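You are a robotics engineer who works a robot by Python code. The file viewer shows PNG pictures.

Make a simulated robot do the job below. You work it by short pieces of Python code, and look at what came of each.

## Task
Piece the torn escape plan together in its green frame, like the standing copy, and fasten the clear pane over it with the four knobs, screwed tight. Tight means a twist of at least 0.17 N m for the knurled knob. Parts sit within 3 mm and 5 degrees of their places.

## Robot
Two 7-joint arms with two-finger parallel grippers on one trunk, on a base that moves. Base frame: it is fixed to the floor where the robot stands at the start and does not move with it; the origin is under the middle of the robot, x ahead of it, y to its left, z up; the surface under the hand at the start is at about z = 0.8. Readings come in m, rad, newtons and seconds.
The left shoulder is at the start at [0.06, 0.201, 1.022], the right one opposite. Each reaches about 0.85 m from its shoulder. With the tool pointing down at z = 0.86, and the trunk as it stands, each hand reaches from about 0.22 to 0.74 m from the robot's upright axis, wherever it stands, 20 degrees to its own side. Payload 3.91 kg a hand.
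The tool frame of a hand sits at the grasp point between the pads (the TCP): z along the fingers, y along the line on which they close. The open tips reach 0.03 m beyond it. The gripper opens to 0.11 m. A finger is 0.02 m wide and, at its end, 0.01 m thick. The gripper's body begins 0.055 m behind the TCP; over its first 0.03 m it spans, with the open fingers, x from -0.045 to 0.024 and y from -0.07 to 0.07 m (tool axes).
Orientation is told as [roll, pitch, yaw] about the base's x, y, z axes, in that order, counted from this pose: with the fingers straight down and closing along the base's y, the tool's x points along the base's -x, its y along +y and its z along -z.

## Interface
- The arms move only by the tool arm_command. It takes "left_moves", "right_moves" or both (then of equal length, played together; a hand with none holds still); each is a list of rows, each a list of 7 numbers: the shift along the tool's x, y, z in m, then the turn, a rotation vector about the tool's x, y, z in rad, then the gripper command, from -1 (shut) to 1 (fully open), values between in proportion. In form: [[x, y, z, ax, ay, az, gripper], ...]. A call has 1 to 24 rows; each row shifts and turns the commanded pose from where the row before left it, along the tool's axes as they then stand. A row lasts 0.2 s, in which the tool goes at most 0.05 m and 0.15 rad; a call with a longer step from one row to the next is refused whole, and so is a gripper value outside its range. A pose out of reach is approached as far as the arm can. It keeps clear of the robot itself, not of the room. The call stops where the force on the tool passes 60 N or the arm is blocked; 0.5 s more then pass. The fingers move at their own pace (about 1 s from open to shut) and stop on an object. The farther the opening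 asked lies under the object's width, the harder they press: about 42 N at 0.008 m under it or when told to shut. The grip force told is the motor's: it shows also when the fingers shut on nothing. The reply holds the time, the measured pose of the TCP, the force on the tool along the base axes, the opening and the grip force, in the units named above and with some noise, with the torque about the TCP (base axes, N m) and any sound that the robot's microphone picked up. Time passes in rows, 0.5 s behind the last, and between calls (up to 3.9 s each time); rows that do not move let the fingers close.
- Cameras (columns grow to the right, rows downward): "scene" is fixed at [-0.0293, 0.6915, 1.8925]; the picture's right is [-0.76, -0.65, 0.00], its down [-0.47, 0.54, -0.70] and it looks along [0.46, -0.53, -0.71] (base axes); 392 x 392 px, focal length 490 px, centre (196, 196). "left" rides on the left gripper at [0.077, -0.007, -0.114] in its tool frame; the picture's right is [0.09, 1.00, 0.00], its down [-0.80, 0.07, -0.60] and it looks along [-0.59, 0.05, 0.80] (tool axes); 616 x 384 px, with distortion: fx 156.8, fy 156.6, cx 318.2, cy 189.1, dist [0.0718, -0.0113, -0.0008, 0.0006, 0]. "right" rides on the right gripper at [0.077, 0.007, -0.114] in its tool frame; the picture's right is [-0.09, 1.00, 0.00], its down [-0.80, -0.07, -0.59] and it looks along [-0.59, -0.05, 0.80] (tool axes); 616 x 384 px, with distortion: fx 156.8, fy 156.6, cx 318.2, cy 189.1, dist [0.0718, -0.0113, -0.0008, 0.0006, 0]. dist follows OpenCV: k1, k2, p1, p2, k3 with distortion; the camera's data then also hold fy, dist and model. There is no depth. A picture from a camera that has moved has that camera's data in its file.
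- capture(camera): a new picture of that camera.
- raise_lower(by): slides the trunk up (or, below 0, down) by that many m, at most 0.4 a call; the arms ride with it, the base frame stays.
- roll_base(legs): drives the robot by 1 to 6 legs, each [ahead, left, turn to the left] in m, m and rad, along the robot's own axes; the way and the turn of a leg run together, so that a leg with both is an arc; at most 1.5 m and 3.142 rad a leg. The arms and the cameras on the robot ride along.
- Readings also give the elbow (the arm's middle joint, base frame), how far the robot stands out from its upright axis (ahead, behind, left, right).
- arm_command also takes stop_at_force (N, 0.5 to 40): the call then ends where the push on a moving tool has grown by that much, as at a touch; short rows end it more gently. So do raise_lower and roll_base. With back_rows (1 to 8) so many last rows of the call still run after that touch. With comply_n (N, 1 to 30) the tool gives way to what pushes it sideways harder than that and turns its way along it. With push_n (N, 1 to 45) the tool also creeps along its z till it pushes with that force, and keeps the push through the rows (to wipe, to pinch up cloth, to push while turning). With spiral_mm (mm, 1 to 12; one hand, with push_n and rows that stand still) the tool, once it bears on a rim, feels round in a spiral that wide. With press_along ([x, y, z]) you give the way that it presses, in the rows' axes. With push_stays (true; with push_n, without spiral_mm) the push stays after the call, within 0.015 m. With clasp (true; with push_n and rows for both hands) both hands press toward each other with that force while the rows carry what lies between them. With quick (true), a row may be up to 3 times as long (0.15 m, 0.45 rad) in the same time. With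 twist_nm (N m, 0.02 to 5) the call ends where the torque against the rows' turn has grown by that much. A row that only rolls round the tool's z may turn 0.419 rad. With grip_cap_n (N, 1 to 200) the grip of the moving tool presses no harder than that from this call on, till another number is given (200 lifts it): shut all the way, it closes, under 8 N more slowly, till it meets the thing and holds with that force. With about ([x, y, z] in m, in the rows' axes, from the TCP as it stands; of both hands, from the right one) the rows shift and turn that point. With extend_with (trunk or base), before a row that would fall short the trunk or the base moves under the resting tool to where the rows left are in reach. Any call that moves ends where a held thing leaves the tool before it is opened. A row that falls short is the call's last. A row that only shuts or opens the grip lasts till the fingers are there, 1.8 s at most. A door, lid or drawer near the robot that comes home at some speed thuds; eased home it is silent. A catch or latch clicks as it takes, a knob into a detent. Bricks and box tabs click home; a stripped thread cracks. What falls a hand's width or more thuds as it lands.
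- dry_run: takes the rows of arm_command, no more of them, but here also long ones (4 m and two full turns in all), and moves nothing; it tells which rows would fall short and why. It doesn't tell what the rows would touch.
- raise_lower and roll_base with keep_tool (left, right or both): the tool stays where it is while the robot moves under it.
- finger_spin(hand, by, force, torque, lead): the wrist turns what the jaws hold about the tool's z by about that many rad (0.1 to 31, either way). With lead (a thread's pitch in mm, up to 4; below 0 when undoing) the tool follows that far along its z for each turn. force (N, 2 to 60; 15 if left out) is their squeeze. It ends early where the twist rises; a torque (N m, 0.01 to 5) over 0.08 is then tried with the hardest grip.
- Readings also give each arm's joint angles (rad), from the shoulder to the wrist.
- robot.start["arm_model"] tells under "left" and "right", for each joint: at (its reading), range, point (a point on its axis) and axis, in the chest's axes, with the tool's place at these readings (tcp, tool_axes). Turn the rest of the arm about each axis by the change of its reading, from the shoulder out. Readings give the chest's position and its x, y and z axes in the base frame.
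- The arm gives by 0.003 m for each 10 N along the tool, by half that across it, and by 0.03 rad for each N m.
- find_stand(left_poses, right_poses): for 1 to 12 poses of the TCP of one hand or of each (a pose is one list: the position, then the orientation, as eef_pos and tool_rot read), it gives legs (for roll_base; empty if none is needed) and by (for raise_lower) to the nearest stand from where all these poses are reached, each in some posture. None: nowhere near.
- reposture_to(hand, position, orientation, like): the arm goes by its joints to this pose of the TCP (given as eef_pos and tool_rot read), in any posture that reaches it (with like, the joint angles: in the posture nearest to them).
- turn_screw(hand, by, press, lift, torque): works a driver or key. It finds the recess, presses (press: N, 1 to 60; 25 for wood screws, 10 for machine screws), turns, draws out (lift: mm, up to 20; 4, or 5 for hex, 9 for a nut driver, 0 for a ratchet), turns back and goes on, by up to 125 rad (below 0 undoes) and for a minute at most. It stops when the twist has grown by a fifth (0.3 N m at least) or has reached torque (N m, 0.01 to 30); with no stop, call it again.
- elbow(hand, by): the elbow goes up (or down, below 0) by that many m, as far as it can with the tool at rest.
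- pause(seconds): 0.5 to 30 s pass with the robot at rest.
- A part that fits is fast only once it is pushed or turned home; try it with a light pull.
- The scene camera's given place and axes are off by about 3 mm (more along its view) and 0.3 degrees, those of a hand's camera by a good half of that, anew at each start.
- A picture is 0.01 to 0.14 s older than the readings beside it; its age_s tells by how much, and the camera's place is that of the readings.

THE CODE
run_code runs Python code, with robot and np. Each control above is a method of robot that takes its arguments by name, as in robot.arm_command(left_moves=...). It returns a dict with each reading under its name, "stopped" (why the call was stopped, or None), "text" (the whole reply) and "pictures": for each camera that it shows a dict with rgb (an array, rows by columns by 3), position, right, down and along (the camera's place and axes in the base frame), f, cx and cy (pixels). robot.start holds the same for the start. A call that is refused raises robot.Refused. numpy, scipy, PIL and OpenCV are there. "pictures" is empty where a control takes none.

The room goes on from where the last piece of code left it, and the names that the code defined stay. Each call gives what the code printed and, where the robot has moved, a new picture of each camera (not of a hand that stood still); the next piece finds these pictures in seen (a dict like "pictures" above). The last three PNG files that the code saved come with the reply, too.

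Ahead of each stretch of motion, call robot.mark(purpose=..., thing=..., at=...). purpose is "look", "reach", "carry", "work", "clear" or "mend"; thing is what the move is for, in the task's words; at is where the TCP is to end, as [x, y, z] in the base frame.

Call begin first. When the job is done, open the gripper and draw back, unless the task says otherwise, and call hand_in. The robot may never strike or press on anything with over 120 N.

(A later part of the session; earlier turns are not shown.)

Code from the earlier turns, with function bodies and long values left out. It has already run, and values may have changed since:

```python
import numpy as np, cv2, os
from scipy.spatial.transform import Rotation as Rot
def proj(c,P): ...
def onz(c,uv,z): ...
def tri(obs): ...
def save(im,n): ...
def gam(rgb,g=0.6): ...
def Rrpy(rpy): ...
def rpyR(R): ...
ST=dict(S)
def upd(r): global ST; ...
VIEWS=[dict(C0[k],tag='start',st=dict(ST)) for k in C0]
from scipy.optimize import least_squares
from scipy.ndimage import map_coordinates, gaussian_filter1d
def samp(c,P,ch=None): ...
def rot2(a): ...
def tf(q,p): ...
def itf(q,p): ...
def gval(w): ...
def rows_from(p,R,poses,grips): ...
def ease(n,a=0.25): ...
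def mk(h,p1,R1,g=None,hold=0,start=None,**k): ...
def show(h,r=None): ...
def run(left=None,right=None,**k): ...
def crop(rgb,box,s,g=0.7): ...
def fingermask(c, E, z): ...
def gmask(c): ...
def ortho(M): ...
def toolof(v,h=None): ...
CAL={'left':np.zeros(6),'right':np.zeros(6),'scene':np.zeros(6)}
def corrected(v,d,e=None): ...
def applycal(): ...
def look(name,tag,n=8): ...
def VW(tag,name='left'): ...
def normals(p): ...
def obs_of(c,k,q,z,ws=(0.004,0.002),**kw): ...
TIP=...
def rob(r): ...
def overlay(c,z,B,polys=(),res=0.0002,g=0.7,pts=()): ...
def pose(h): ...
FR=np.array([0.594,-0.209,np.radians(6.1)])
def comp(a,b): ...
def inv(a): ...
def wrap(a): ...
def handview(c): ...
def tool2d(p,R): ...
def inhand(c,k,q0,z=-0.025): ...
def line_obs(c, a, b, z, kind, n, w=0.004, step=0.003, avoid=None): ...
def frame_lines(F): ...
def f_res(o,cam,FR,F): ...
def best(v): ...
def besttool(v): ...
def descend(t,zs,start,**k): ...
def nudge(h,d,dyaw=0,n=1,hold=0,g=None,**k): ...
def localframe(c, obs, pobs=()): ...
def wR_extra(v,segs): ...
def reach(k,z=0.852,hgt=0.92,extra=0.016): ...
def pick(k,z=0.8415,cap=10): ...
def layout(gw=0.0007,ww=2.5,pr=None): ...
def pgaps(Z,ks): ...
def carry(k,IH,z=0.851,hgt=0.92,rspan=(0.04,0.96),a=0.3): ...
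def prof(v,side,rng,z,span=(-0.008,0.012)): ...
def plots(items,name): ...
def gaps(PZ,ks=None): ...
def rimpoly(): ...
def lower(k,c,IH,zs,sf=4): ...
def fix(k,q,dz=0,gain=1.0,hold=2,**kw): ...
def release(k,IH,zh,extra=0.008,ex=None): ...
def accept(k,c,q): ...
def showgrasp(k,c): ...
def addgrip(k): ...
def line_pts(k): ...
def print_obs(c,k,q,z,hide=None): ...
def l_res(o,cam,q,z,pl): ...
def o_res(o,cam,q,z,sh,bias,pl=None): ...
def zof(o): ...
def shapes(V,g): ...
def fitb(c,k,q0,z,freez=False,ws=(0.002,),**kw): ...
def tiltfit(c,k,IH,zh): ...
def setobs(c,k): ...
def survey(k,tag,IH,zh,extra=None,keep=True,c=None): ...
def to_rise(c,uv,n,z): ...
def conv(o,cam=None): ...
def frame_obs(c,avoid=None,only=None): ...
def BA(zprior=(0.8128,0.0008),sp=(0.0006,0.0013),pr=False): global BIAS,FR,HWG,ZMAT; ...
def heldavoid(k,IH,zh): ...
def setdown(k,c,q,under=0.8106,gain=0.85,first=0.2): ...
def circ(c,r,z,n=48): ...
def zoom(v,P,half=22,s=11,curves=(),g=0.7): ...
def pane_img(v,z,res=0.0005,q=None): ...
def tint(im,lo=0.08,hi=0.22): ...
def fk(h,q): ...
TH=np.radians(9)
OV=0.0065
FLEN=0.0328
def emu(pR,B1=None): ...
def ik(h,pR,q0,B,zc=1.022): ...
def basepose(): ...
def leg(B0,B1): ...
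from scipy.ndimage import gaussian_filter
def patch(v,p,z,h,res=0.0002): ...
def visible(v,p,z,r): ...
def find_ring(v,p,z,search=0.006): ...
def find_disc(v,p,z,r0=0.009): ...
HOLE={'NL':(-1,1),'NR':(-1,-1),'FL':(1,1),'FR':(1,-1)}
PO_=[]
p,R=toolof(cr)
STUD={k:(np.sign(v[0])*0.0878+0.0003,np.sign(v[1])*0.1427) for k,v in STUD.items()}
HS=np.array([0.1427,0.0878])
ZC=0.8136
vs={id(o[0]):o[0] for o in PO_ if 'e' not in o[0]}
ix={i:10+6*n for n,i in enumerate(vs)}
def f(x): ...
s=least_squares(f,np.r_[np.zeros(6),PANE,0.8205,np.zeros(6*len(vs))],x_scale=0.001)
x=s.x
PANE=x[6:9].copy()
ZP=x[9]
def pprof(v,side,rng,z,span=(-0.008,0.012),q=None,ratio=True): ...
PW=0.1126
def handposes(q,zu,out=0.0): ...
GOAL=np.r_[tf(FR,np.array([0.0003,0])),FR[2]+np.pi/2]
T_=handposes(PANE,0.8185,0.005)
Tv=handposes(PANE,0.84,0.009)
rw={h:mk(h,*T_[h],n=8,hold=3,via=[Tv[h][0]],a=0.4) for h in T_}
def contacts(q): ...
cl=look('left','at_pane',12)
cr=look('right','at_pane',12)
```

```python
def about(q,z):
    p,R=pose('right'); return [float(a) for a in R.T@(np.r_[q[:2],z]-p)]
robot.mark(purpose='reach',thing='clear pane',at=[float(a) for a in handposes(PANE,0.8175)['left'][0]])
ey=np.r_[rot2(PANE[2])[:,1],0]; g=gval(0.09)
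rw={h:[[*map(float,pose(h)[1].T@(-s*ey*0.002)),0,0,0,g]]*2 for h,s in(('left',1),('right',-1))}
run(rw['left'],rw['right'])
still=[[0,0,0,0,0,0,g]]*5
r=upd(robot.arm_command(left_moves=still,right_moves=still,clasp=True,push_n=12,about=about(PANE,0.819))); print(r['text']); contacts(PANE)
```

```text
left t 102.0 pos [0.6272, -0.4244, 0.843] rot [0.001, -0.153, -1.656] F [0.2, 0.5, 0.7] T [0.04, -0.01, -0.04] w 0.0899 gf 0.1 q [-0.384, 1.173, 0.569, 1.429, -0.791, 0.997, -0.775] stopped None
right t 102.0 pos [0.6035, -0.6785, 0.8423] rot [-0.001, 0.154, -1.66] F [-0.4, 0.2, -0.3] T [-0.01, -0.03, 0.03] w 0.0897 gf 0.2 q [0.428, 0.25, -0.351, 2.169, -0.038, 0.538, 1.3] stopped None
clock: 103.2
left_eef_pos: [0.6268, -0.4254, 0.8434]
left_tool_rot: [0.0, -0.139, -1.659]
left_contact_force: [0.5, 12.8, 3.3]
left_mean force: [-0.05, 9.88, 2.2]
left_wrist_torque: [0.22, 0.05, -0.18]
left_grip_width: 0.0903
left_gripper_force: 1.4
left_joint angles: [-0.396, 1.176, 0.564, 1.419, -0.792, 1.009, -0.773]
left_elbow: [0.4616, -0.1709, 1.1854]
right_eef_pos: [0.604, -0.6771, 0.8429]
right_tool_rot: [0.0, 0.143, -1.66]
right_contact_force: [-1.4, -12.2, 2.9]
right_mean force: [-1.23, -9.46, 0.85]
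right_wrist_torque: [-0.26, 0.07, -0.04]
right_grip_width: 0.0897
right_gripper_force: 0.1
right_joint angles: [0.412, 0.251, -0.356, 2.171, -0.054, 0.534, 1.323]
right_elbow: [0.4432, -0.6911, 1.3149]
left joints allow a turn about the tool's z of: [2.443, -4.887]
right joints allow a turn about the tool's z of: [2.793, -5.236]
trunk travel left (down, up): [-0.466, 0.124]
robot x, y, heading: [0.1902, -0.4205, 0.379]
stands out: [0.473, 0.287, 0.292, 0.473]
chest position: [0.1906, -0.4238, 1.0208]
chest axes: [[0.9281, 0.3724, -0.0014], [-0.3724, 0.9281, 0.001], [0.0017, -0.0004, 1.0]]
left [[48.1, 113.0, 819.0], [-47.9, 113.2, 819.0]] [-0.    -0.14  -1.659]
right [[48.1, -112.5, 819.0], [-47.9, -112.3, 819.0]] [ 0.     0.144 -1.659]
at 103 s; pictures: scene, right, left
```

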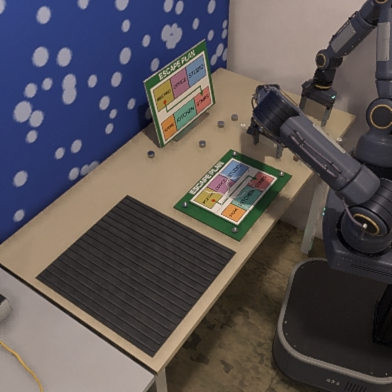

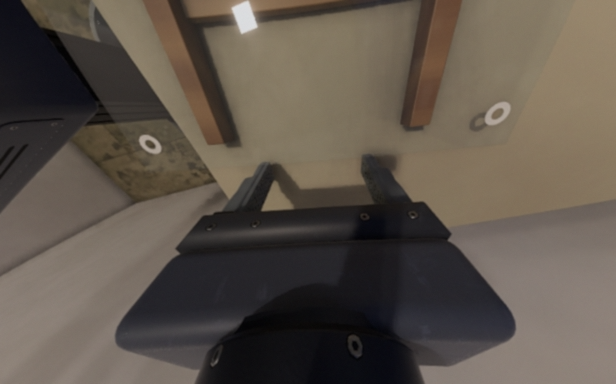

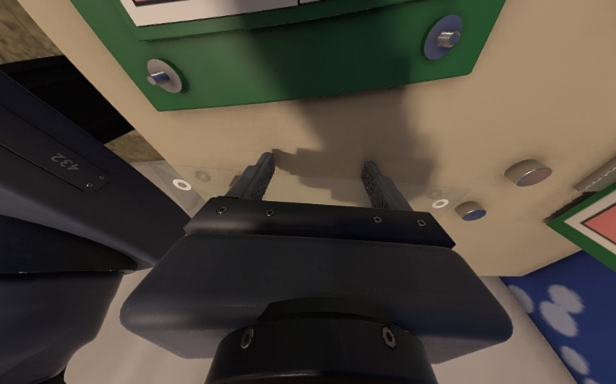

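```python
def tightmask(v):
    h=v['name']; st=v['st']; w=st[h+'_grip_width']/2; hv=dict(v); p,R=toolof(v); m=np.zeros((384,616),np.uint8)
    body=np.array([(205,196),(432,213),(456,245),(512,330),(400,384),(200,384),(120,320),(180,230)]) if h=='left' else np.array([(203,214),(426,202),(452,235),(516,325),(420,384),(195,384),(115,340),(177,247)])
    cv2.fillPoly(m,[body.astype(np.int32)],1); v['_m']=m; return v
def panefit(vl,vr,q,z,pr=True):
    ob=[]
    for v in(vl,vr):
        tightmask(v); vb=best(v)
        for n,sg in HOLE.items():
            if (n[1]=='L')!=(v['name']=='left'): continue
            vb['_m']=v['_m']*0
            f_=find_ring(vb,tf(q,HS*sg),z,search=0.008)
            if f_: ob.append((vb,n,f_[0]))
    def pt(x,n): return np.r_[tf(x[:3],HS*HOLE[n]),x[3]+x[4:6]@(HS*HOLE[n])]
    s=least_squares(lambda x:np.r_[np.concatenate([(proj(v,pt(x,n))-uv)/0.3 for v,n,uv in ob]),x[4:6]/0.02],np.r_[q,z,0,0],x_scale=0.001); x=s.x
    if pr: print('pane',x[:2].round(4),'yaw %.2f top %.4f'%(np.degrees(x[2]),x[3]),'slopes',x[4:].round(4),'res',s.fun[:-2].round(1),[(n,uv.round(1).tolist()) for _,n,uv in ob])
    return x,ob
x0,_=panefit(look('left','clasped',10),look('right','clasped',10),PANE,ZP)
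CQ=PANE.copy(); CZ=0.819   # commanded pane pose
def claspmove(steps,hold=0,push=12,**k):
    # steps: list of (dx,dy,dz,dyaw) of the pane's middle in base axes
    global CQ,CZ
    ab=about(CQ,CZ); rw={'left':[],'right':[]}; q=CQ.copy(); z=CZ; g=gval(0.09)
    for dx,dy,dz,da in steps:
        hp=handposes(q,z)
        for h in rw: R=hp[h][1]; rw[h].append([*map(float,R.T@[dx,dy,dz]),*map(float,R.T@[0,0,da]),g])
        q=q+[dx,dy,da]; z+=dz
    for h in rw: rw[h]+=[[0,0,0,0,0,0,g]]*hold; ST.pop(h+'_mean force',None)
    r=upd(robot.arm_command(left_moves=rw['left'],right_moves=rw['right'],clasp=True,push_n=push,about=ab,**k)); CQ,CZ=q,z
    show('left'); show('right'); print('mean',ST.get('left_mean force'),ST.get('right_mean force'),[l for l in r['text'].split('\n') if not any(l.startswith(a) for a in('clock','left_','right_','trunk','robot x','stands','chest','left j','right j'))]); contacts(CQ); return r
robot.mark(purpose='carry',thing='clear pane',at=[float(a) for a in handposes(GOAL,0.815)['left'][0]])
claspmove([(0,0,d,0) for d in(0.003,0.006,0.008,0.008,0.005)],hold=2)
x1,_=panefit(look('left','lifted',10),look('right','lifted',10),PANE,ZP+0.03)
```

```text
pane [ 0.6149 -0.552 ] yaw -4.71 top 0.8213 slopes [ 0.0132 -0.0006] res [ 3.5 -0.9  1.   3.3 -1.9  2.7 -2.  -3.7] [('NL', [181.8, 184.4]), ('FL', [439.7, 203.3]), ('NR', [150.0, 144.1]), ('FR', [497.3, 113.3])]
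left t 105.1 pos [0.6276, -0.4255, 0.8715] rot [-0.002, -0.137, -1.657] F [0.0, 12.4, -0.9] T [0.33, -0.01, -0.12] w 0.0903 gf 0.8 q [-0.403, 1.127, 0.586, 1.41, -0.761, 1.065, -0.782] stopped None
right t 105.1 pos [0.6035, -0.6755, 0.873] rot [-0.001, 0.143, -1.658] F [-0.2, -12.3, -1.6] T [-0.29, 0.0, -0.01] w 0.0897 gf 0.1 q [0.36, 0.161, -0.368, 2.161, -0.108, 0.637, 1.389] stopped None
mean [0.43, 13.02, -0.96] [-0.81, -12.71, -0.84] []
left [[49.3, 113.8, 846.8], [-46.7, 113.9, 846.9]] [-1.000e-03 -1.370e-01 -1.657e+00]
right [[47.4, -110.6, 847.7], [-48.6, -110.4, 847.7]] [-0.     0.143 -1.658]
pane [ 0.617  -0.5502] yaw -5.01 top 0.8488 slopes [0.0013 0.0032] res [ 0.1 -0.4  0.5  0.1 -0.2  0.6 -0.2 -0.2] [('NL', [181.8, 184.6]), ('FL', [439.6, 203.5]), ('NR', [150.1, 144.4]), ('FR', [497.0, 113.2])]
at 105 s; pictures: scene, right, left
```

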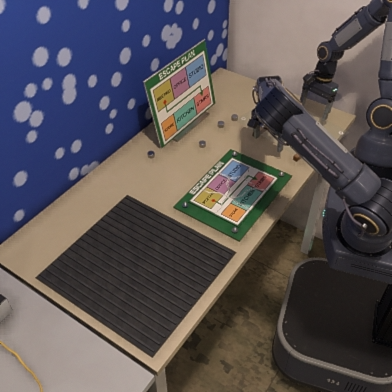

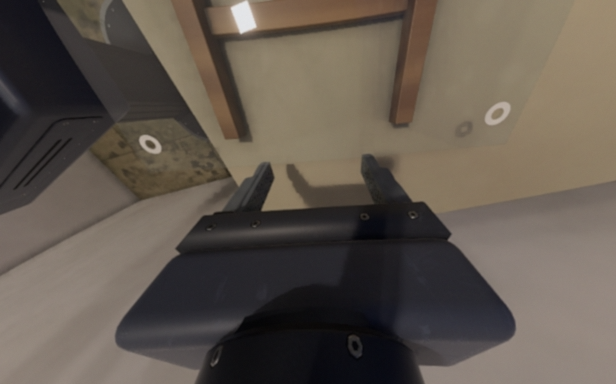

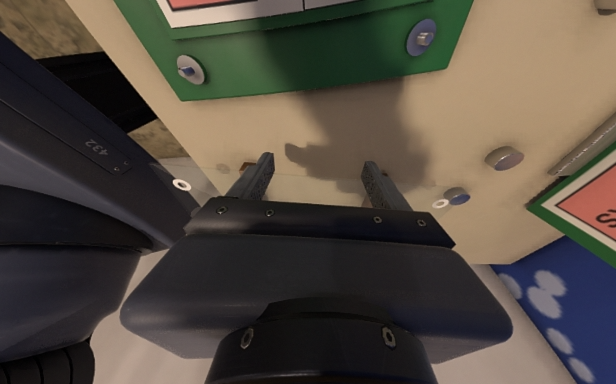

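```python
n=36; e=np.r_[0,ease(n,0.25)]; dq=GOAL-x1[:3]
traj=np.c_[dq[0]*e+0.018*np.sin(np.pi*e),dq[1]*e,0.016*np.minimum(1,np.sin(np.pi*e)*2.5),dq[2]*e]; st=np.diff(traj,axis=0)
seq=[handposes(CQ+t[[0,1,3]],CZ+t[2]) for t in traj[2::2]]
print(robot.dry_run(**{h+'_moves':rows_from(*pose(h),[s_[h] for s_ in seq],[g]*len(seq)) for h in('left','right')})['text'])
r=claspmove(st[:14])
xm,ob=panefit(look('left','mid',6),look('right','mid',6),x1[:3]+traj[14][[0,1,3]],x1[3]+traj[14][2])
ref=dict(NL=(181.8,184.6),FL=(439.6,203.5),NR=(150.1,144.4),FR=(497.0,113.2))
slip=[np.abs(uv-ref[n_]).max() for _,n_,uv in ob]; print(slip)
if not r['stopped'] and len(ob)>=3 and max(slip)<1.5:
    r=claspmove(st[14:],hold=2)
    vl,vr=look('left','pane_hover',12),look('right','pane_hover',12)
    x2,ob=panefit(vl,vr,GOAL,x1[3]); print(GOAL)
```

```text
every row is in reach
left t 108.4 pos [0.5613, -0.3171, 0.889] rot [-0.005, -0.145, -1.023] F [-4.5, 4.2, -1.4] T [0.12, 0.11, -0.15] w 0.0903 gf 1.0 q [-0.279, 0.757, 0.438, 1.866, -0.686, 0.806, -0.244] stopped None
right t 108.4 pos [0.6905, -0.534, 0.8891] rot [0.001, 0.146, -1.028] F [4.4, -4.2, -0.6] T [-0.15, -0.02, -0.28] w 0.0901 gf 1.2 q [0.105, 0.424, -0.157, 1.855, -0.188, 0.846, 1.29] stopped None
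mean None None []
left [[52.1, 112.9, 864.0], [-43.9, 113.3, 864.5]] [-0.005 -0.145 -1.023]
right [[49.5, -112.7, 864.1], [-46.5, -111.8, 864.1]] [-0.     0.147 -1.028]
pane [ 0.6255 -0.4262] yaw 31.38 top 0.8656 slopes [-0.0244 -0.0082] res [ 2.6 -0.7  0.7  2.9 -1.3  1.9 -1.6 -3. ] [('NL', [179.4, 186.1]), ('FL', [436.1, 199.9]), ('NR', [143.9, 145.4]), ('FR', [493.0, 113.2])]
[np.float64(2.357724369202259), np.float64(3.5570529958030477), np.float64(6.226052330991479), np.float64(4.002433274318321)]
at 108 s; pictures: scene, right, left
```

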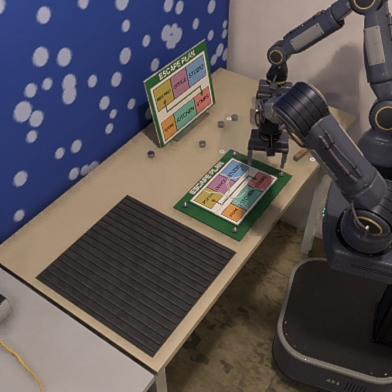

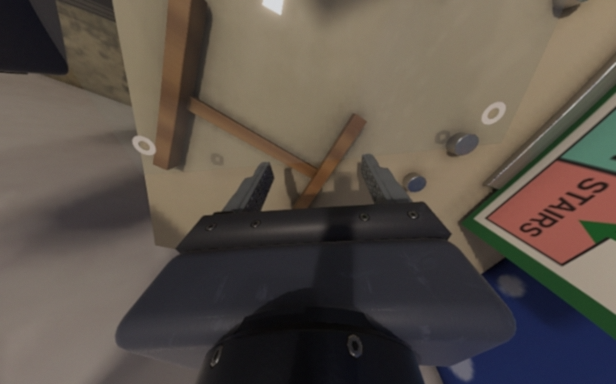

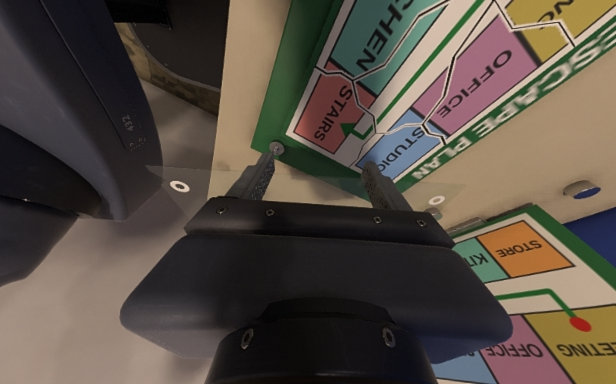

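```python
def seat(tag,q,z):
    # the pane's edge line in each hand's own frame, from that hand's two rings
    for h,s in(('left',1),('right',-1)):
        v=VW(tag,h); tightmask(v); vb=dict(v); vb['_m']=v['_m']*0; p,R=toolof(v); ns=[n for n in HOLE if (n[1]=='L')==(h=='left')]
        uv=[find_ring(vb,tf(q,HS*HOLE[n]),z,search=0.012)[0] for n in ns]
        def pt(x,a): return np.r_[tf(x[:3],a),x[3]+x[4]*a[0]]
        def f(x):
            E=np.array([R.T@(pt(x,np.array([a,s*PW]))-[0,0,0.003]-p) for a in(-0.048,0.048)])
            return np.r_[np.concatenate([(proj(v,pt(x,HS*HOLE[n]))-u)/0.15 for n,u in zip(ns,uv)]),(E[0,0]-E[1,0])/0.0003],E
        sol=least_squares(lambda x:f(x)[0],np.r_[q,z,0],x_scale=0.001); print(tag,h,'lower edge in tool axes',(f(sol.x)[1]*1000).round(1).tolist(),'slope %.4f'%sol.x[4])
seat('lifted',x1[:3],x1[3]); seat('mid',xm[:3],xm[3])
def enh(v,box,s):
    im=crop(v['rgb'],box,s,1.0).astype(np.float32); lo,hi=np.percentile(im,1),np.percentile(im,99); return np.clip((im-lo)/(hi-lo)*255,0,255)
a,b=look('left','mid2',24),look('right','mid2',24)
save(np.vstack([enh(VW('lifted'),(160,140,470,215),4.5),enh(a,(160,140,470,215),4.5),enh(VW('lifted','right'),(160,125,470,200),4.5),enh(b,(160,125,470,200),4.5)]),'a.png')
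```

```text
lifted left lower edge in tool axes [[-10.0, -47.6, 27.2], [-10.0, 48.4, 27.2]] slope 0.0013
lifted right lower edge in tool axes [[9.2, -46.8, 27.9], [9.2, 49.2, 27.6]] slope 0.0033
mid left lower edge in tool axes [[-10.0, -47.7, 27.2], [-10.0, 48.3, 30.1]] slope -0.0346
mid right lower edge in tool axes [[9.5, -48.7, 26.0], [9.5, 47.3, 27.2]] slope -0.0138
at 108 s; pictures: a.png
```

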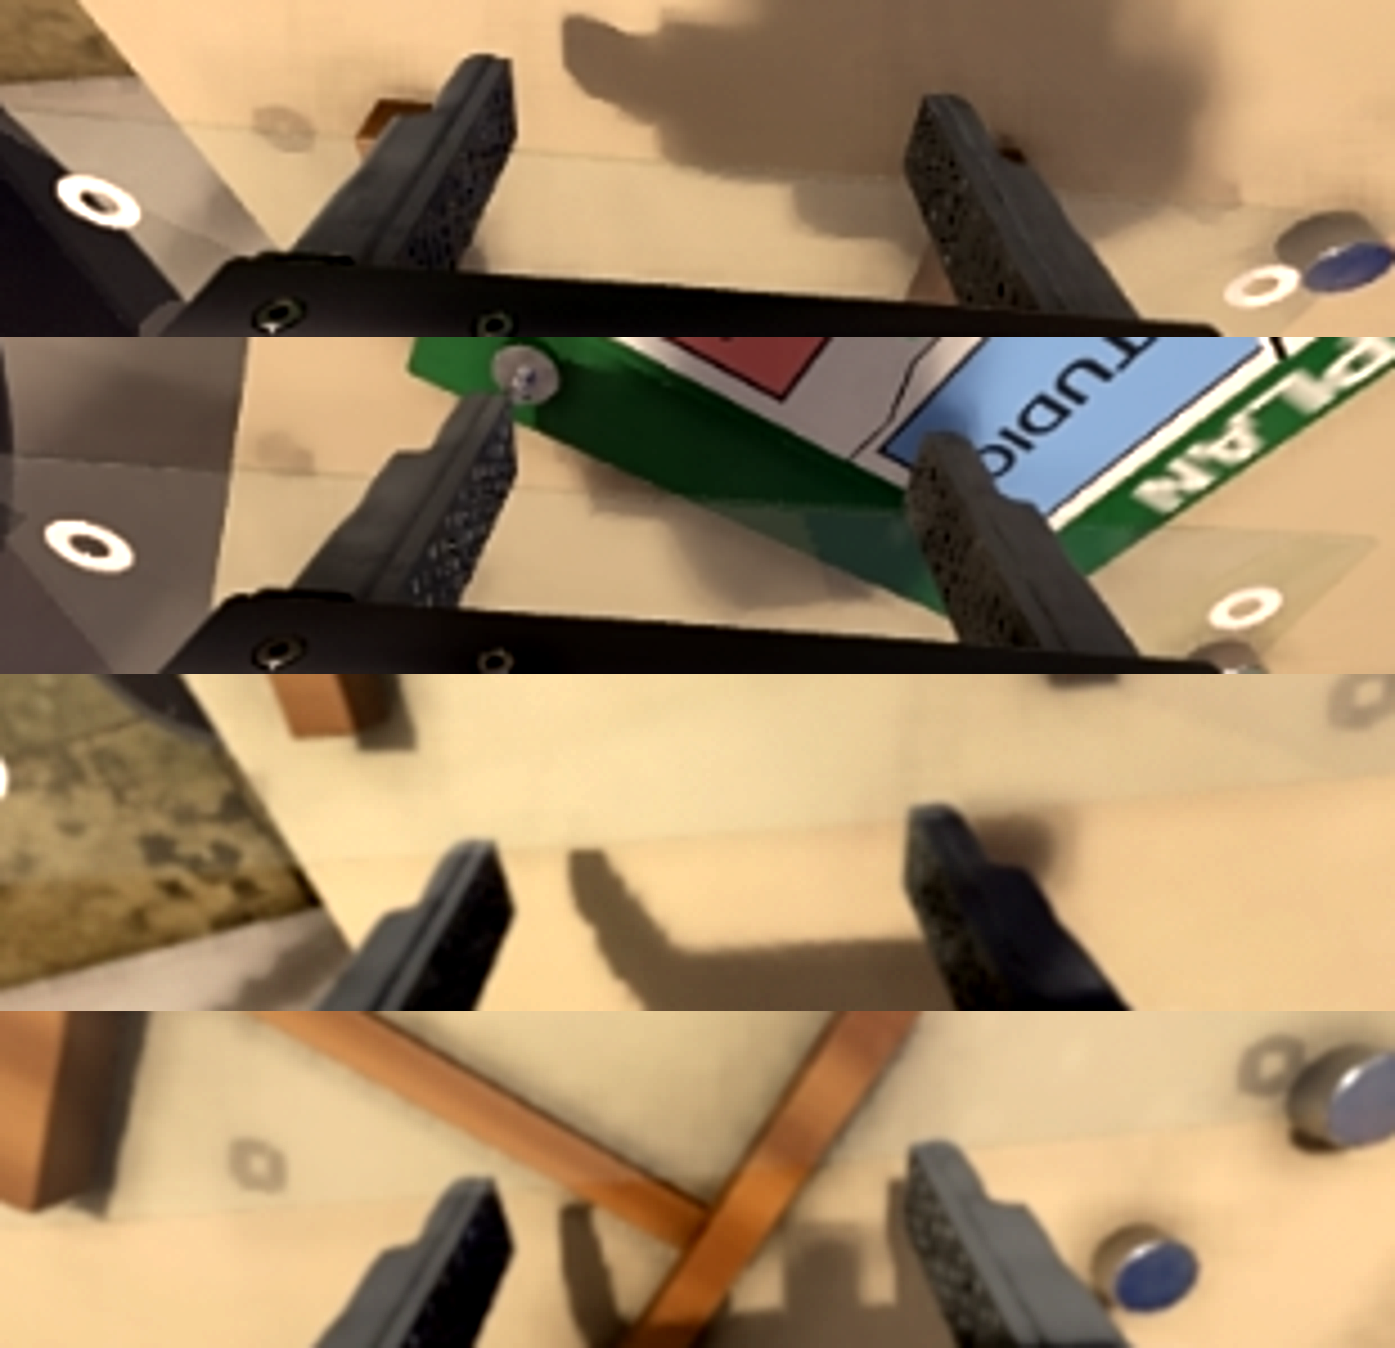

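```python
r=claspmove([],hold=4,push=24)
xm,ob=panefit(look('left','mid3',8),look('right','mid3',8),xm[:3],xm[3]); seat('mid3',xm[:3],xm[3])
```

```text
left t 109.7 pos [0.5603, -0.3179, 0.8859] rot [-0.004, -0.118, -1.024] F [-13.1, 19.2, -2.4] T [0.58, 0.23, -0.29] w 0.0903 gf 1.5 q [-0.297, 0.771, 0.428, 1.848, -0.689, 0.833, -0.239] stopped None
right t 109.7 pos [0.6902, -0.5343, 0.8895] rot [0.002, 0.129, -1.033] F [13.9, -19.5, -0.5] T [-0.53, -0.17, -0.28] w 0.0901 gf 0.9 q [0.086, 0.419, -0.166, 1.864, -0.208, 0.838, 1.318] stopped None
mean [-11.67, 15.56, -1.75] [11.7, -15.63, -0.83] []
left [[51.3, 113.1, 860.5], [-44.7, 113.8, 860.9]] [-0.005 -0.117 -1.025]
right [[49.1, -112.3, 865.4], [-46.8, -110.9, 865.3]] [ 1.000e-03  1.300e-01 -1.033e+00]
pane [ 0.6248 -0.4252] yaw 31.14 top 0.8659 slopes [-0.0223 -0.0291] res [-0.2 -0.   0.1 -0.1  0.   0.1] [('NL', [178.8, 186.6]), ('NR', [143.7, 147.1]), ('FR', [492.4, 112.8])]
Traceback (most recent call last):
  File "code70", line 3, in <module>
    xm,ob=panefit(look('left','mid3',8),look('right','mid3',8),xm[:3],xm[3]); seat('mid3',xm[:3],xm[3])
                                                                              ~~~~^^^^^^^^^^^^^^^^^^^^^
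  File "code69", line 6, in seat
    uv=[find_ring(vb,tf(q,HS*HOLE[n]),z,search=0.012)[0] for n in ns]
        ~~~~~~~~~~~~~~~~~~~~~~~~~~~~~~~~~~~~~~~~~~~~~^^^
TypeError: 'NoneType' object is not subscriptable
at 110 s; pictures: scene
```

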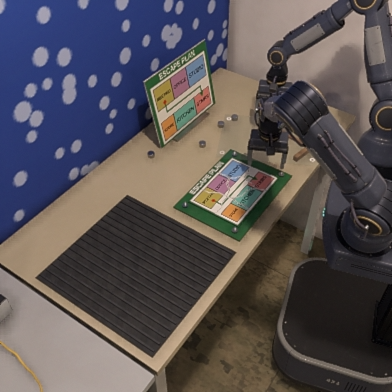

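```python
a,b=VW('mid3'),VW('mid3','right')
save(np.vstack([enh(VW('mid2'),(160,140,470,215),4.5),enh(a,(160,140,470,215),4.5),enh(VW('mid2','right'),(160,125,470,200),4.5),enh(b,(160,125,470,200),4.5)]),'a.png')
print(r['text'])
```

```text
clock: 109.7
left_eef_pos: [0.5603, -0.3179, 0.8859]
left_tool_rot: [-0.004, -0.118, -1.024]
left_contact_force: [-13.1, 19.2, -2.4]
left_mean force: [-11.67, 15.56, -1.75]
left_wrist_torque: [0.58, 0.23, -0.29]
left_grip_width: 0.0903
left_gripper_force: 1.5
left_joint angles: [-0.297, 0.771, 0.428, 1.848, -0.689, 0.833, -0.239]
left_elbow: [0.3743, -0.1131, 1.2734]
right_eef_pos: [0.6902, -0.5343, 0.8895]
right_tool_rot: [0.002, 0.129, -1.033]
right_contact_force: [13.9, -19.5, -0.5]
right_mean force: [11.7, -15.63, -0.83]
right_wrist_torque: [-0.53, -0.17, -0.28]
right_grip_width: 0.0901
right_gripper_force: 0.9
right_joint angles: [0.086, 0.419, -0.166, 1.864, -0.208, 0.838, 1.318]
right_elbow: [0.4891, -0.6433, 1.3055]
left joints allow a turn about the tool's z of: [3.142, -4.712]
right joints allow a turn about the tool's z of: [2.618, -5.061]
trunk travel left (down, up): [-0.466, 0.124]
robot x, y, heading: [0.1902, -0.4205, 0.379]
stands out: [0.485, 0.287, 0.292, 0.381]
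chest position: [0.1911, -0.4233, 1.0205]
chest axes: [[0.9281, 0.3724, -0.002], [-0.3724, 0.9281, 0.0008], [0.0022, 0.0, 1.0]]
at 110 s; pictures: a.png
```

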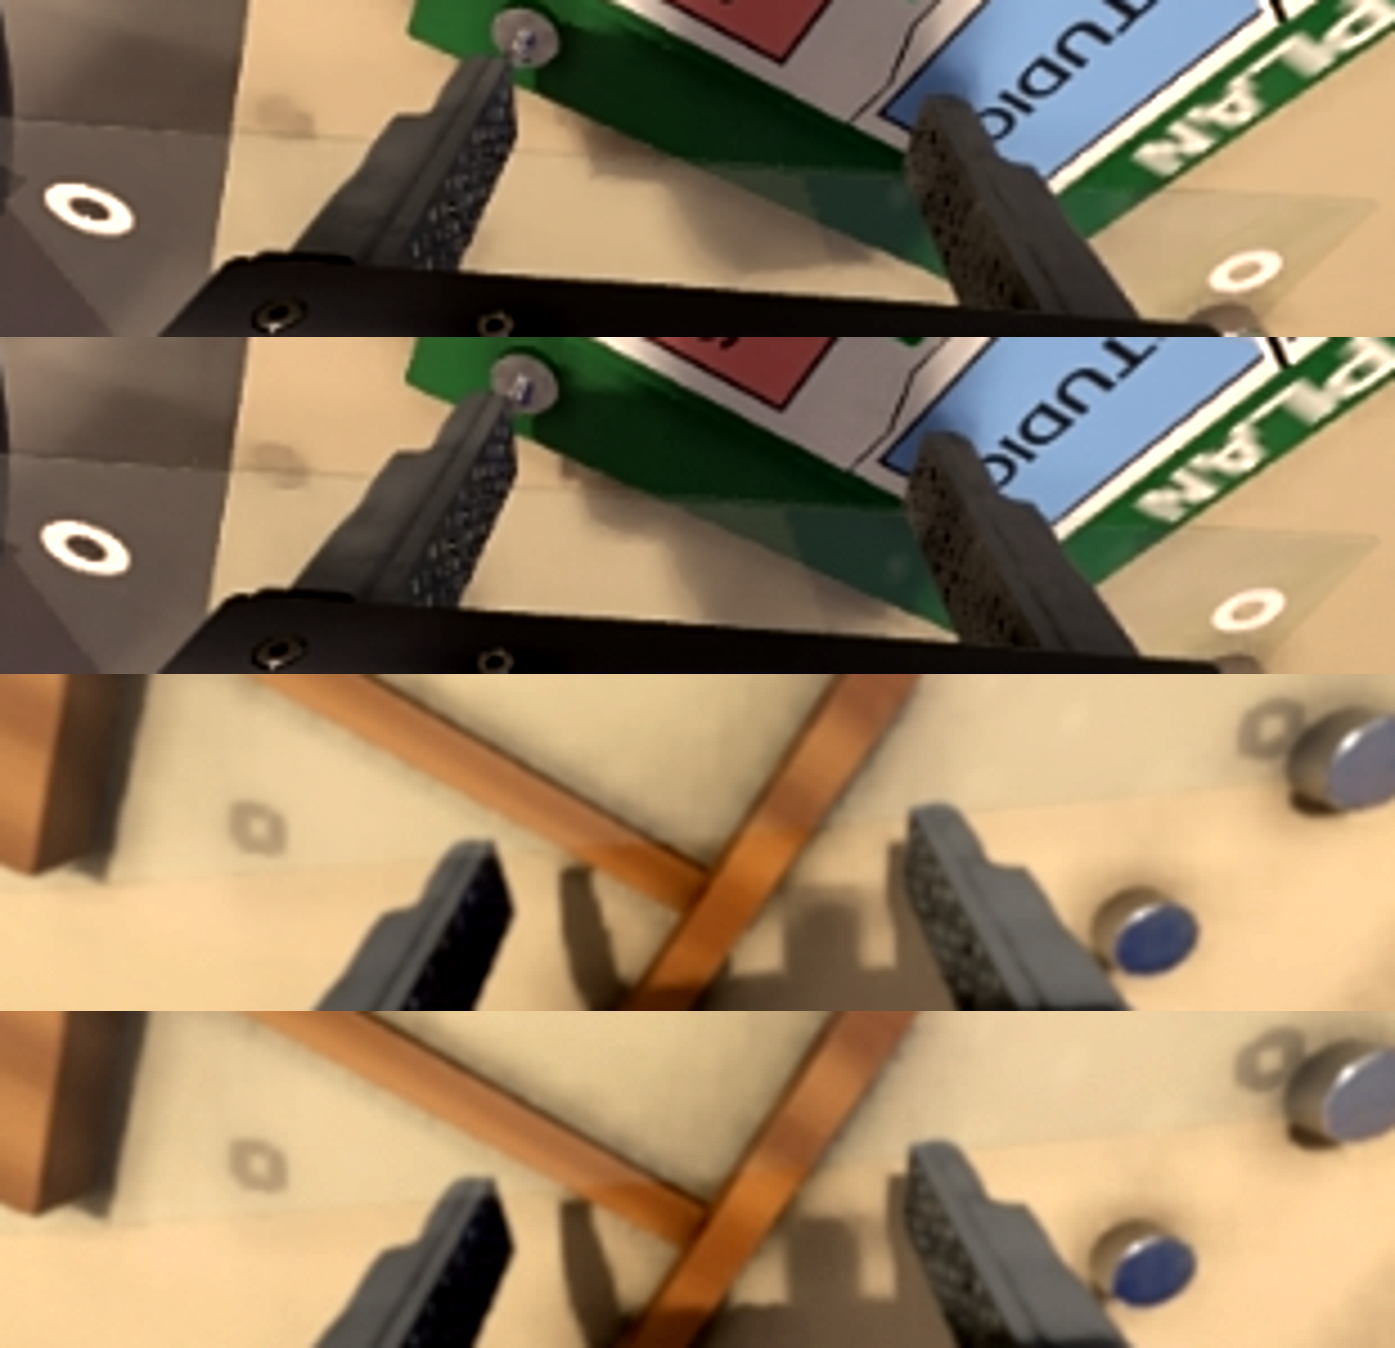

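```python
def claspmove(steps,hold=0,push=24,**k):
    # steps: (dx,dy,dz,dyaw,dslope_x,dz_left_minus_right) of the pane's middle
    global CQ,CZ
    ab=about(CQ,CZ); rw={'left':[],'right':[]}; q=CQ.copy(); z=CZ; g=gval(0.09)
    for dx,dy,dz,da,ds,dd in steps:
        ey=np.r_[rot2(q[2]+da/2)[:,1],0]; w=np.array([0,0,da])-ds*ey
        for h,s in(('left',1),('right',-1)):
            R=CR[h]; rw[h].append([*map(float,R.T@[dx,dy,dz+s*dd/2]),*map(float,R.T@w),g]); CR[h]=Rot.from_rotvec(w).as_matrix()@R
        q=q+[dx,dy,da]; z+=dz
    for h in rw: rw[h]+=[[0,0,0,0,0,0,g]]*hold; ST.pop(h+'_mean force',None)
    r=upd(robot.arm_command(left_moves=rw['left'],right_moves=rw['right'],clasp=True,push_n=push,about=ab,**k)); CQ,CZ=q,z
    show('left'); show('right'); print('mean',ST.get('left_mean force'),ST.get('right_mean force'),[l for l in r['text'].split('\n') if not any(l.startswith(a) for a in('clock','left_','right_','trunk','robot x','stands','chest','left j','right j'))]); contacts(CQ); return r
CR={h:handposes(CQ,CZ)[h][1] for h in('left','right')}
e=np.r_[0,ease(23,0.3)]; dq=GOAL-xm[:3]
traj=np.c_[dq[0]*e+0.006*np.sin(np.pi*e),dq[1]*e,-0.012*e**3,dq[2]*e,0.02*e,0.003*e]
r=claspmove(np.diff(traj,axis=0),hold=1)
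vl,vr=look('left','pane_hover',12),look('right','pane_hover',12)
x2,ob=panefit(vl,vr,GOAL,0.854); print(GOAL[:2],np.degrees(GOAL[2]))
```

```text
left t 114.8 pos [0.4688, -0.2056, 0.8747] rot [0.024, -0.123, 0.096] F [-23.8, -5.5, -1.6] T [-0.1, 0.63, -0.31] w 0.0906 gf 2.1 q [-0.436, 0.456, -0.005, 2.264, -0.717, 0.564, 0.766] stopped None
right t 114.8 pos [0.7185, -0.1841, 0.8777] rot [0.029, 0.125, 0.095] F [23.5, 6.0, -0.8] T [0.06, -0.54, -0.58] w 0.0902 gf 0.7 q [-0.339, 1.169, 0.117, 0.904, -0.339, 1.307, 0.831] stopped None
mean None None []
left [[65.3, 109.0, 851.3], [-30.6, 110.7, 848.9]] [ 0.024 -0.124  0.097]
right [[58.6, -115.5, 854.4], [-37.3, -113.1, 851.8]] [0.028 0.125 0.095]
Traceback (most recent call last):
  File "code72", line 19, in <module>
    x2,ob=panefit(vl,vr,GOAL,0.854); print(GOAL[:2],np.degrees(GOAL[2]))
          ~~~~~~~^^^^^^^^^^^^^^^^^^
  File "code67", line 16, in panefit
    s=least_squares(lambda x:np.r_[np.concatenate([(proj(v,pt(x,n))-uv)/0.3 for v,n,uv in ob]),x[4:6]/0.02],np.r_[q,z,0,0],x_scale=0.001); x=s.x
  File "code67", line 16, in <lambda>
    s=least_squares(lambda x:np.r_[np.concatenate([(proj(v,pt(x,n))-uv)/0.3 for v,n,uv in ob]),x[4:6]/0.02],np.r_[q,z,0,0],x_scale=0.001); x=s.x
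                                   ~~~~~~~~~~~~~~^^^^^^^^^^^^^^^^^^^^^^^^^^^^^^^^^^^^^^^^^^^^^
ValueError: need at least one array to concatenate
at 115 s; pictures: scene, right, left
```

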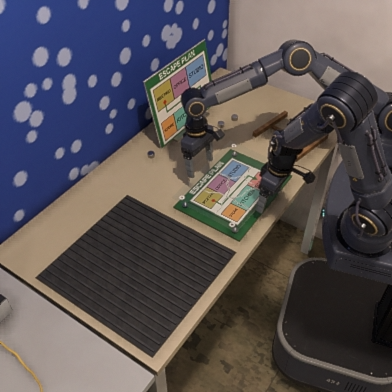

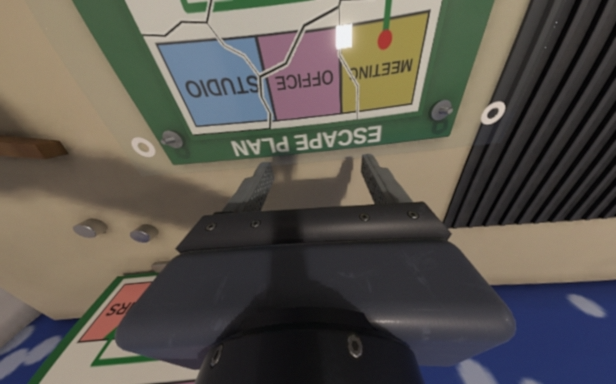

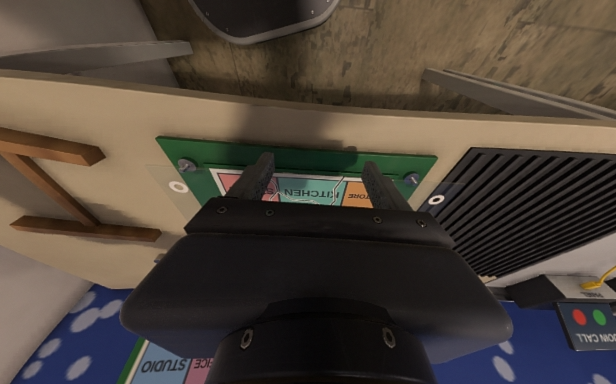

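```python
REF=dict(NL=(178.8,186.6),FL=(436.5,200.2),NR=(143.7,147.1),FR=(492.4,112.8))
H2S=dict(NL='NR',FL='NL',NR='FR',FR='FL')
def panefit2(vl,vr,z,ref=None,pr=True,usestud=True):
    ob=[];sb=[]
    for v in(vl,vr):
        vb=dict(v); vb['_m']=np.zeros((384,616),np.uint8)
        for n in HOLE:
            if (n[1]=='L')!=(v['name']=='left'): continue
            f_=find_ring(vb,onz(vb,(ref or REF)[n],z)[:2],z,search=0.005)
            ob.append((v,n,f_[0] if f_ else np.array(REF[n]),bool(f_)))
            f_=find_disc(vb,tf(FR,np.array(STUD[H2S[n]])),ZC) if usestud else None
            if f_: sb.append((v,H2S[n],f_[0]))
    def pt(x,n): return np.r_[tf(x[:3],HS*HOLE[n]),x[3]+x[4:6]@(HS*HOLE[n])]
    pr2={v['name']:(np.array(v['st'][v['name']+'_eef_pos']),Rrpy(v['st'][v['name']+'_tool_rot'])) for v in(vl,vr)}
    def f(x):
        E={'left':x[6:12],'right':x[12:18]}; cam={v['name']:corrected(v,CAL[v['name']],E[v['name']]) for v in(vl,vr)}
        r=[(proj(cam[v['name']],pt(x,n))-uv)/0.25 for v,n,uv,_ in ob]+[(proj(cam[v['name']],np.r_[tf(FR,np.array(STUD[n])),ZC])-uv)/0.25 for v,n,uv in sb]
        for v in(vl,vr):
            e_=E[v['name']]; p,R=besttool(dict(v,e=e_)); r+=[e_[:3]/0.0008,e_[3:]/0.002,(p-pr2[v['name']][0])/0.0008,Rot.from_matrix(R@pr2[v['name']][1].T).as_rotvec()/0.002]
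        return np.concatenate(r)
    s=least_squares(f,np.r_[GOAL,z,np.zeros(14)],x_scale=0.001); x=s.x; vl['e']=x[6:12]; vr['e']=x[12:18]
    print('rings',[(n,uv.round(1).tolist(),ok) for _,n,uv,ok in ob],'studs',[n for _,n,_ in sb],'res',s.fun[:8+2*len(sb)].round(1))
    print('pane off mm',((x[:2]-GOAL[:2])*1000).round(1),'yaw %.2f deg top %.4f'%(np.degrees(x[2]-GOAL[2]),x[3]),'slopes',x[4:6].round(4))
    print({H2S[n]:((pt(x,n)-np.r_[tf(FR,np.array(STUD[H2S[n]])),0.8])*1000).round(1).tolist() for n in HOLE})
    ims=[]
    for v,n,uv,_ in ob:
        P=pt(x,n); sp=tf(FR,np.array(STUD[H2S[n]])); ims.append(zoom(best(v),(P+np.r_[sp,ZC])/2,half=36,s=7,curves=[(circ(sp,0.009,ZC),(255,0,0)),(circ(P,0.004,P[2]),(0,0,255)),(circ(P,0.004,0.8255),(255,255,0))]))
    save(np.vstack([np.hstack(ims[:2]),np.hstack(ims[2:])]),'a.png')
    return x[:6]
x2=panefit2(vl,vr,0.853)
```

```text
rings [('NL', [178.0, 186.8], True), ('FL', [435.8, 199.5], True), ('NR', [142.9, 147.1], True), ('FR', [492.4, 112.8], True)] studs ['NR', 'NL', 'FR', 'FL'] res [ 0.3 -0.  -0.   0.3 -0.1  0.1 -0.1 -0.4 -0.6  0.   0.6 -0.6 -0.   0.6
  0.3 -0.4]
pane off mm [-1.1 13. ] yaw -0.75 deg top 0.8536 slopes [-0.0127 -0.0286]
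{'NR': [-3.0, 14.0, 52.9], 'FR': [-2.8, 11.7, 57.9], 'NL': [0.7, 14.4, 49.2], 'FL': [0.9, 12.1, 54.3]}
at 115 s; pictures: a.png
```

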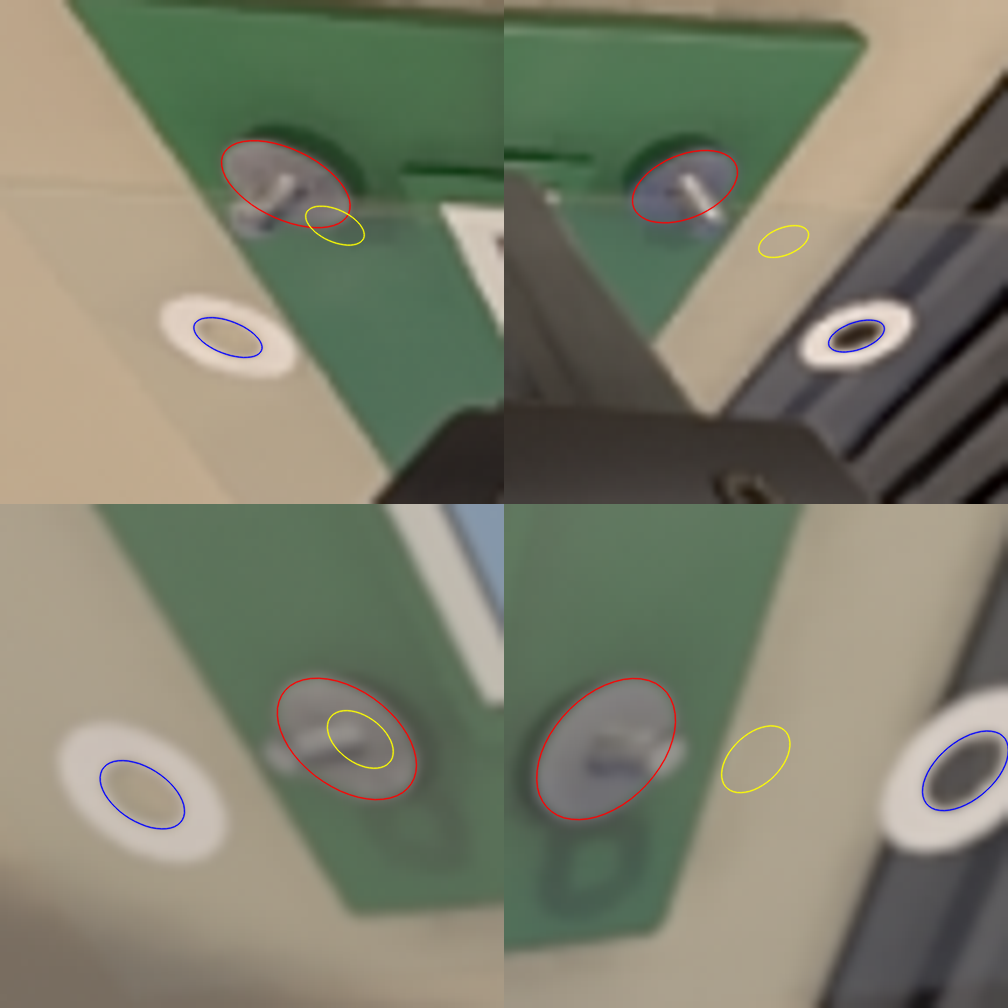

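```python
def panecorrect(x,ztop,n=8,gain=1.0,hold=2,**k):
    global CQ,CZ
    CQ=x[:3].copy(); CZ=x[3]-0.002; e=np.r_[0,ease(n,0.4)] if n>2 else np.linspace(0,1,n+1); dq=(GOAL-x[:3])*gain; el=np.minimum(1,e*1.3)
    traj=np.c_[dq[0]*el,dq[1]*el,(ztop-x[3])*e,dq[2]*el,-x[4]*el*gain,-x[5]*2*PW*el*gain]; print('move',(traj[-1]*1000).round(1))
    return claspmove(np.diff(traj,axis=0),hold=hold,**k)
r=panecorrect(x2,0.833)
vl,vr=look('left','pane_low',12),look('right','pane_low',12)
x3=panefit2(vl,vr,0.833)
```

```text
move [  1.1 -13.  -20.6  13.1  12.7   6.4]
left t 117.0 pos [0.47, -0.2221, 0.8586] rot [0.033, -0.123, 0.109] F [-22.6, -6.2, -1.0] T [-0.13, 0.62, -0.38] w 0.0906 gf 2.1 q [-0.504, 0.529, -0.04, 2.265, -0.768, 0.515, 0.883] stopped None
right t 117.0 pos [0.7192, -0.1965, 0.8523] rot [0.037, 0.122, 0.11] F [23.1, 5.6, -2.1] T [0.15, -0.55, -0.56] w 0.0902 gf 0.7 q [-0.309, 1.168, 0.112, 0.976, -0.346, 1.227, 0.81] stopped None
mean [-23.28, -5.93, -0.71] [23.24, 6.43, -1.89] []
left [[46.7, 112.7, 836.1], [-49.2, 112.3, 833.0]] [ 0.033 -0.124  0.109]
right [[45.2, -113.3, 829.6], [-50.8, -112.9, 826.1]] [0.037 0.122 0.11 ]
rings [('NL', [178.8, 186.2], True), ('FL', [435.4, 199.2], True), ('NR', [141.5, 147.5], True), ('FR', [493.9, 113.1], True)] studs ['NR', 'NL', 'FR', 'FL'] res [ 0.2 -0.1  0.   0.2 -0.1  0.1 -0.1 -0.2  0.3  0.   0.2 -0.2 -0.3  0.2
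  0.7 -0.2]
pane off mm [ 0.4 -0.2] yaw -0.05 deg top 0.8336 slopes [-0.0033  0.0072]
{'NR': [0.2, -0.2, 34.7], 'FR': [0.3, -0.3, 33.4], 'NL': [0.5, -0.2, 33.8], 'FL': [0.5, -0.3, 32.5]}
at 117 s; pictures: scene, right, left, a.png
```

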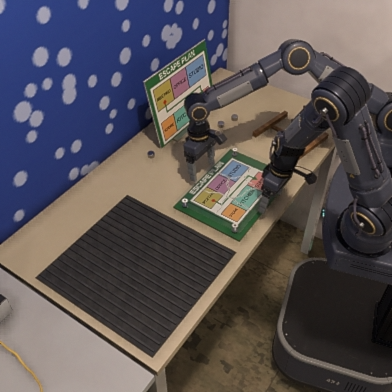

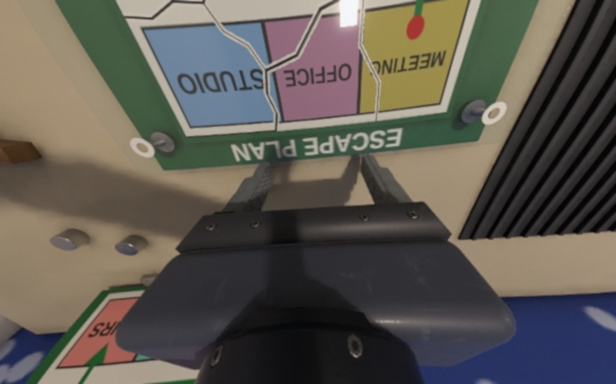

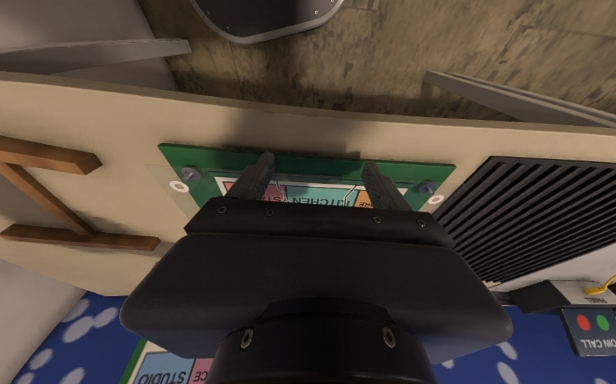

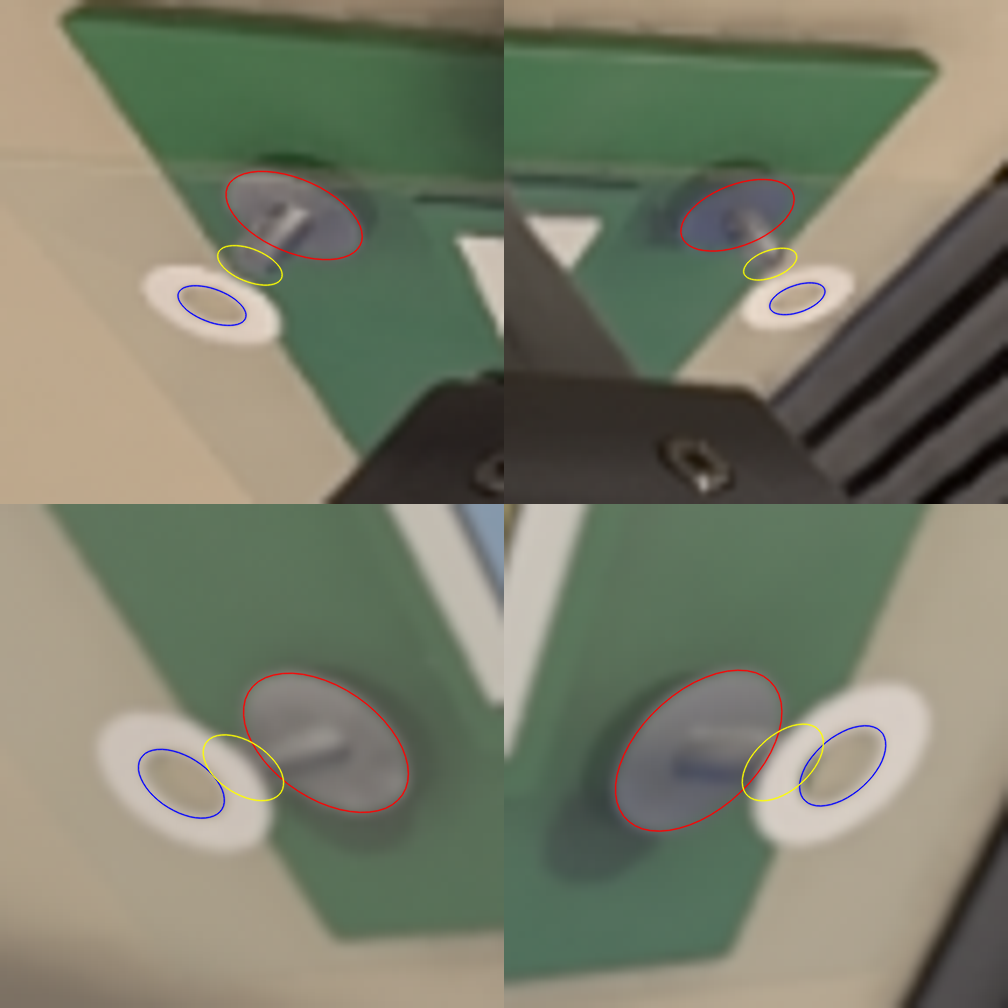

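```python
CQ=x3[:3].copy(); CZ=0.832
r=claspmove([(-0.00008,0.00004,-0.0015,0,0,0)]*5,hold=2)
fz=ST['left_mean force'][2]+ST['right_mean force'][2]; print('sum fz',fz)
if fz<-0.5:
    r=claspmove([(0,0,-0.00125,0,0,-0.0004)]*3,hold=2); print('sum fz',ST['left_mean force'][2]+ST['right_mean force'][2])
vl,vr=look('left','pane_on',12),look('right','pane_on',12)
REF=dict(NL=(178.8,186.2),FL=(435.4,199.2),NR=(141.5,147.5),FR=(493.9,113.1))
x4=panefit2(vl,vr,CZ+0.0016,usestud=False)
```

```text
left t 118.6 pos [0.4704, -0.2212, 0.851] rot [0.035, -0.124, 0.114] F [-23.1, -5.3, -1.1] T [-0.18, 0.6, -0.43] w 0.0906 gf 1.8 q [-0.513, 0.555, -0.059, 2.267, -0.789, 0.489, 0.908] stopped None
right t 118.6 pos [0.7194, -0.1953, 0.8456] rot [0.035, 0.122, 0.111] F [22.9, 6.8, -1.3] T [0.14, -0.55, -0.52] w 0.0902 gf 1.1 q [-0.305, 1.178, 0.11, 0.977, -0.347, 1.213, 0.808] stopped None
mean [-23.36, -6.52, -1.07] [23.01, 6.52, -1.79] []
left [[47.7, 112.5, 828.2], [-48.2, 111.6, 824.9]] [ 0.035 -0.124  0.114]
right [[46.2, -113.2, 823.2], [-49.8, -113.2, 819.8]] [0.037 0.121 0.112]
sum fz -2.8600000000000003
left t 119.8 pos [0.4696, -0.2214, 0.8471] rot [0.033, -0.123, 0.116] F [-23.4, -6.0, 0.0] T [-0.17, 0.64, -0.43] w 0.0906 gf 1.9 q [-0.518, 0.569, -0.068, 2.269, -0.801, 0.475, 0.922] stopped None
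right t 119.8 pos [0.7201, -0.1959, 0.8437] rot [0.035, 0.122, 0.113] F [24.0, 5.8, -0.4] T [0.13, -0.53, -0.46] w 0.0902 gf 0.6 q [-0.305, 1.183, 0.108, 0.977, -0.347, 1.21, 0.806] stopped None
mean [-23.38, -5.82, -1.34] [23.37, 6.15, -1.15] []
left [[47.2, 112.8, 824.4], [-48.8, 111.7, 821.1]] [ 0.034 -0.123  0.115]
right [[45.4, -113.6, 820.7], [-50.5, -113.7, 817.3]] [0.036 0.122 0.114]
sum fz -2.49
rings [('NL', [178.6, 186.3], True), ('FL', [435.6, 199.4], True), ('NR', [142.0, 147.5], True), ('FR', [493.5, 112.8], True)] studs [] res [ 0.1  0.3 -0.4  0.1  0.  -0.3  0.1 -0.1]
pane off mm [ 1.2 -0.2] yaw 0.12 deg top 0.8227 slopes [-0.0059  0.003 ]
{'NR': [1.5, -0.3, 23.8], 'FR': [1.4, 0.0, 23.2], 'NL': [0.9, -0.4, 22.1], 'FL': [0.8, -0.0, 21.6]}
at 120 s; pictures: scene, right, left, a.png
```

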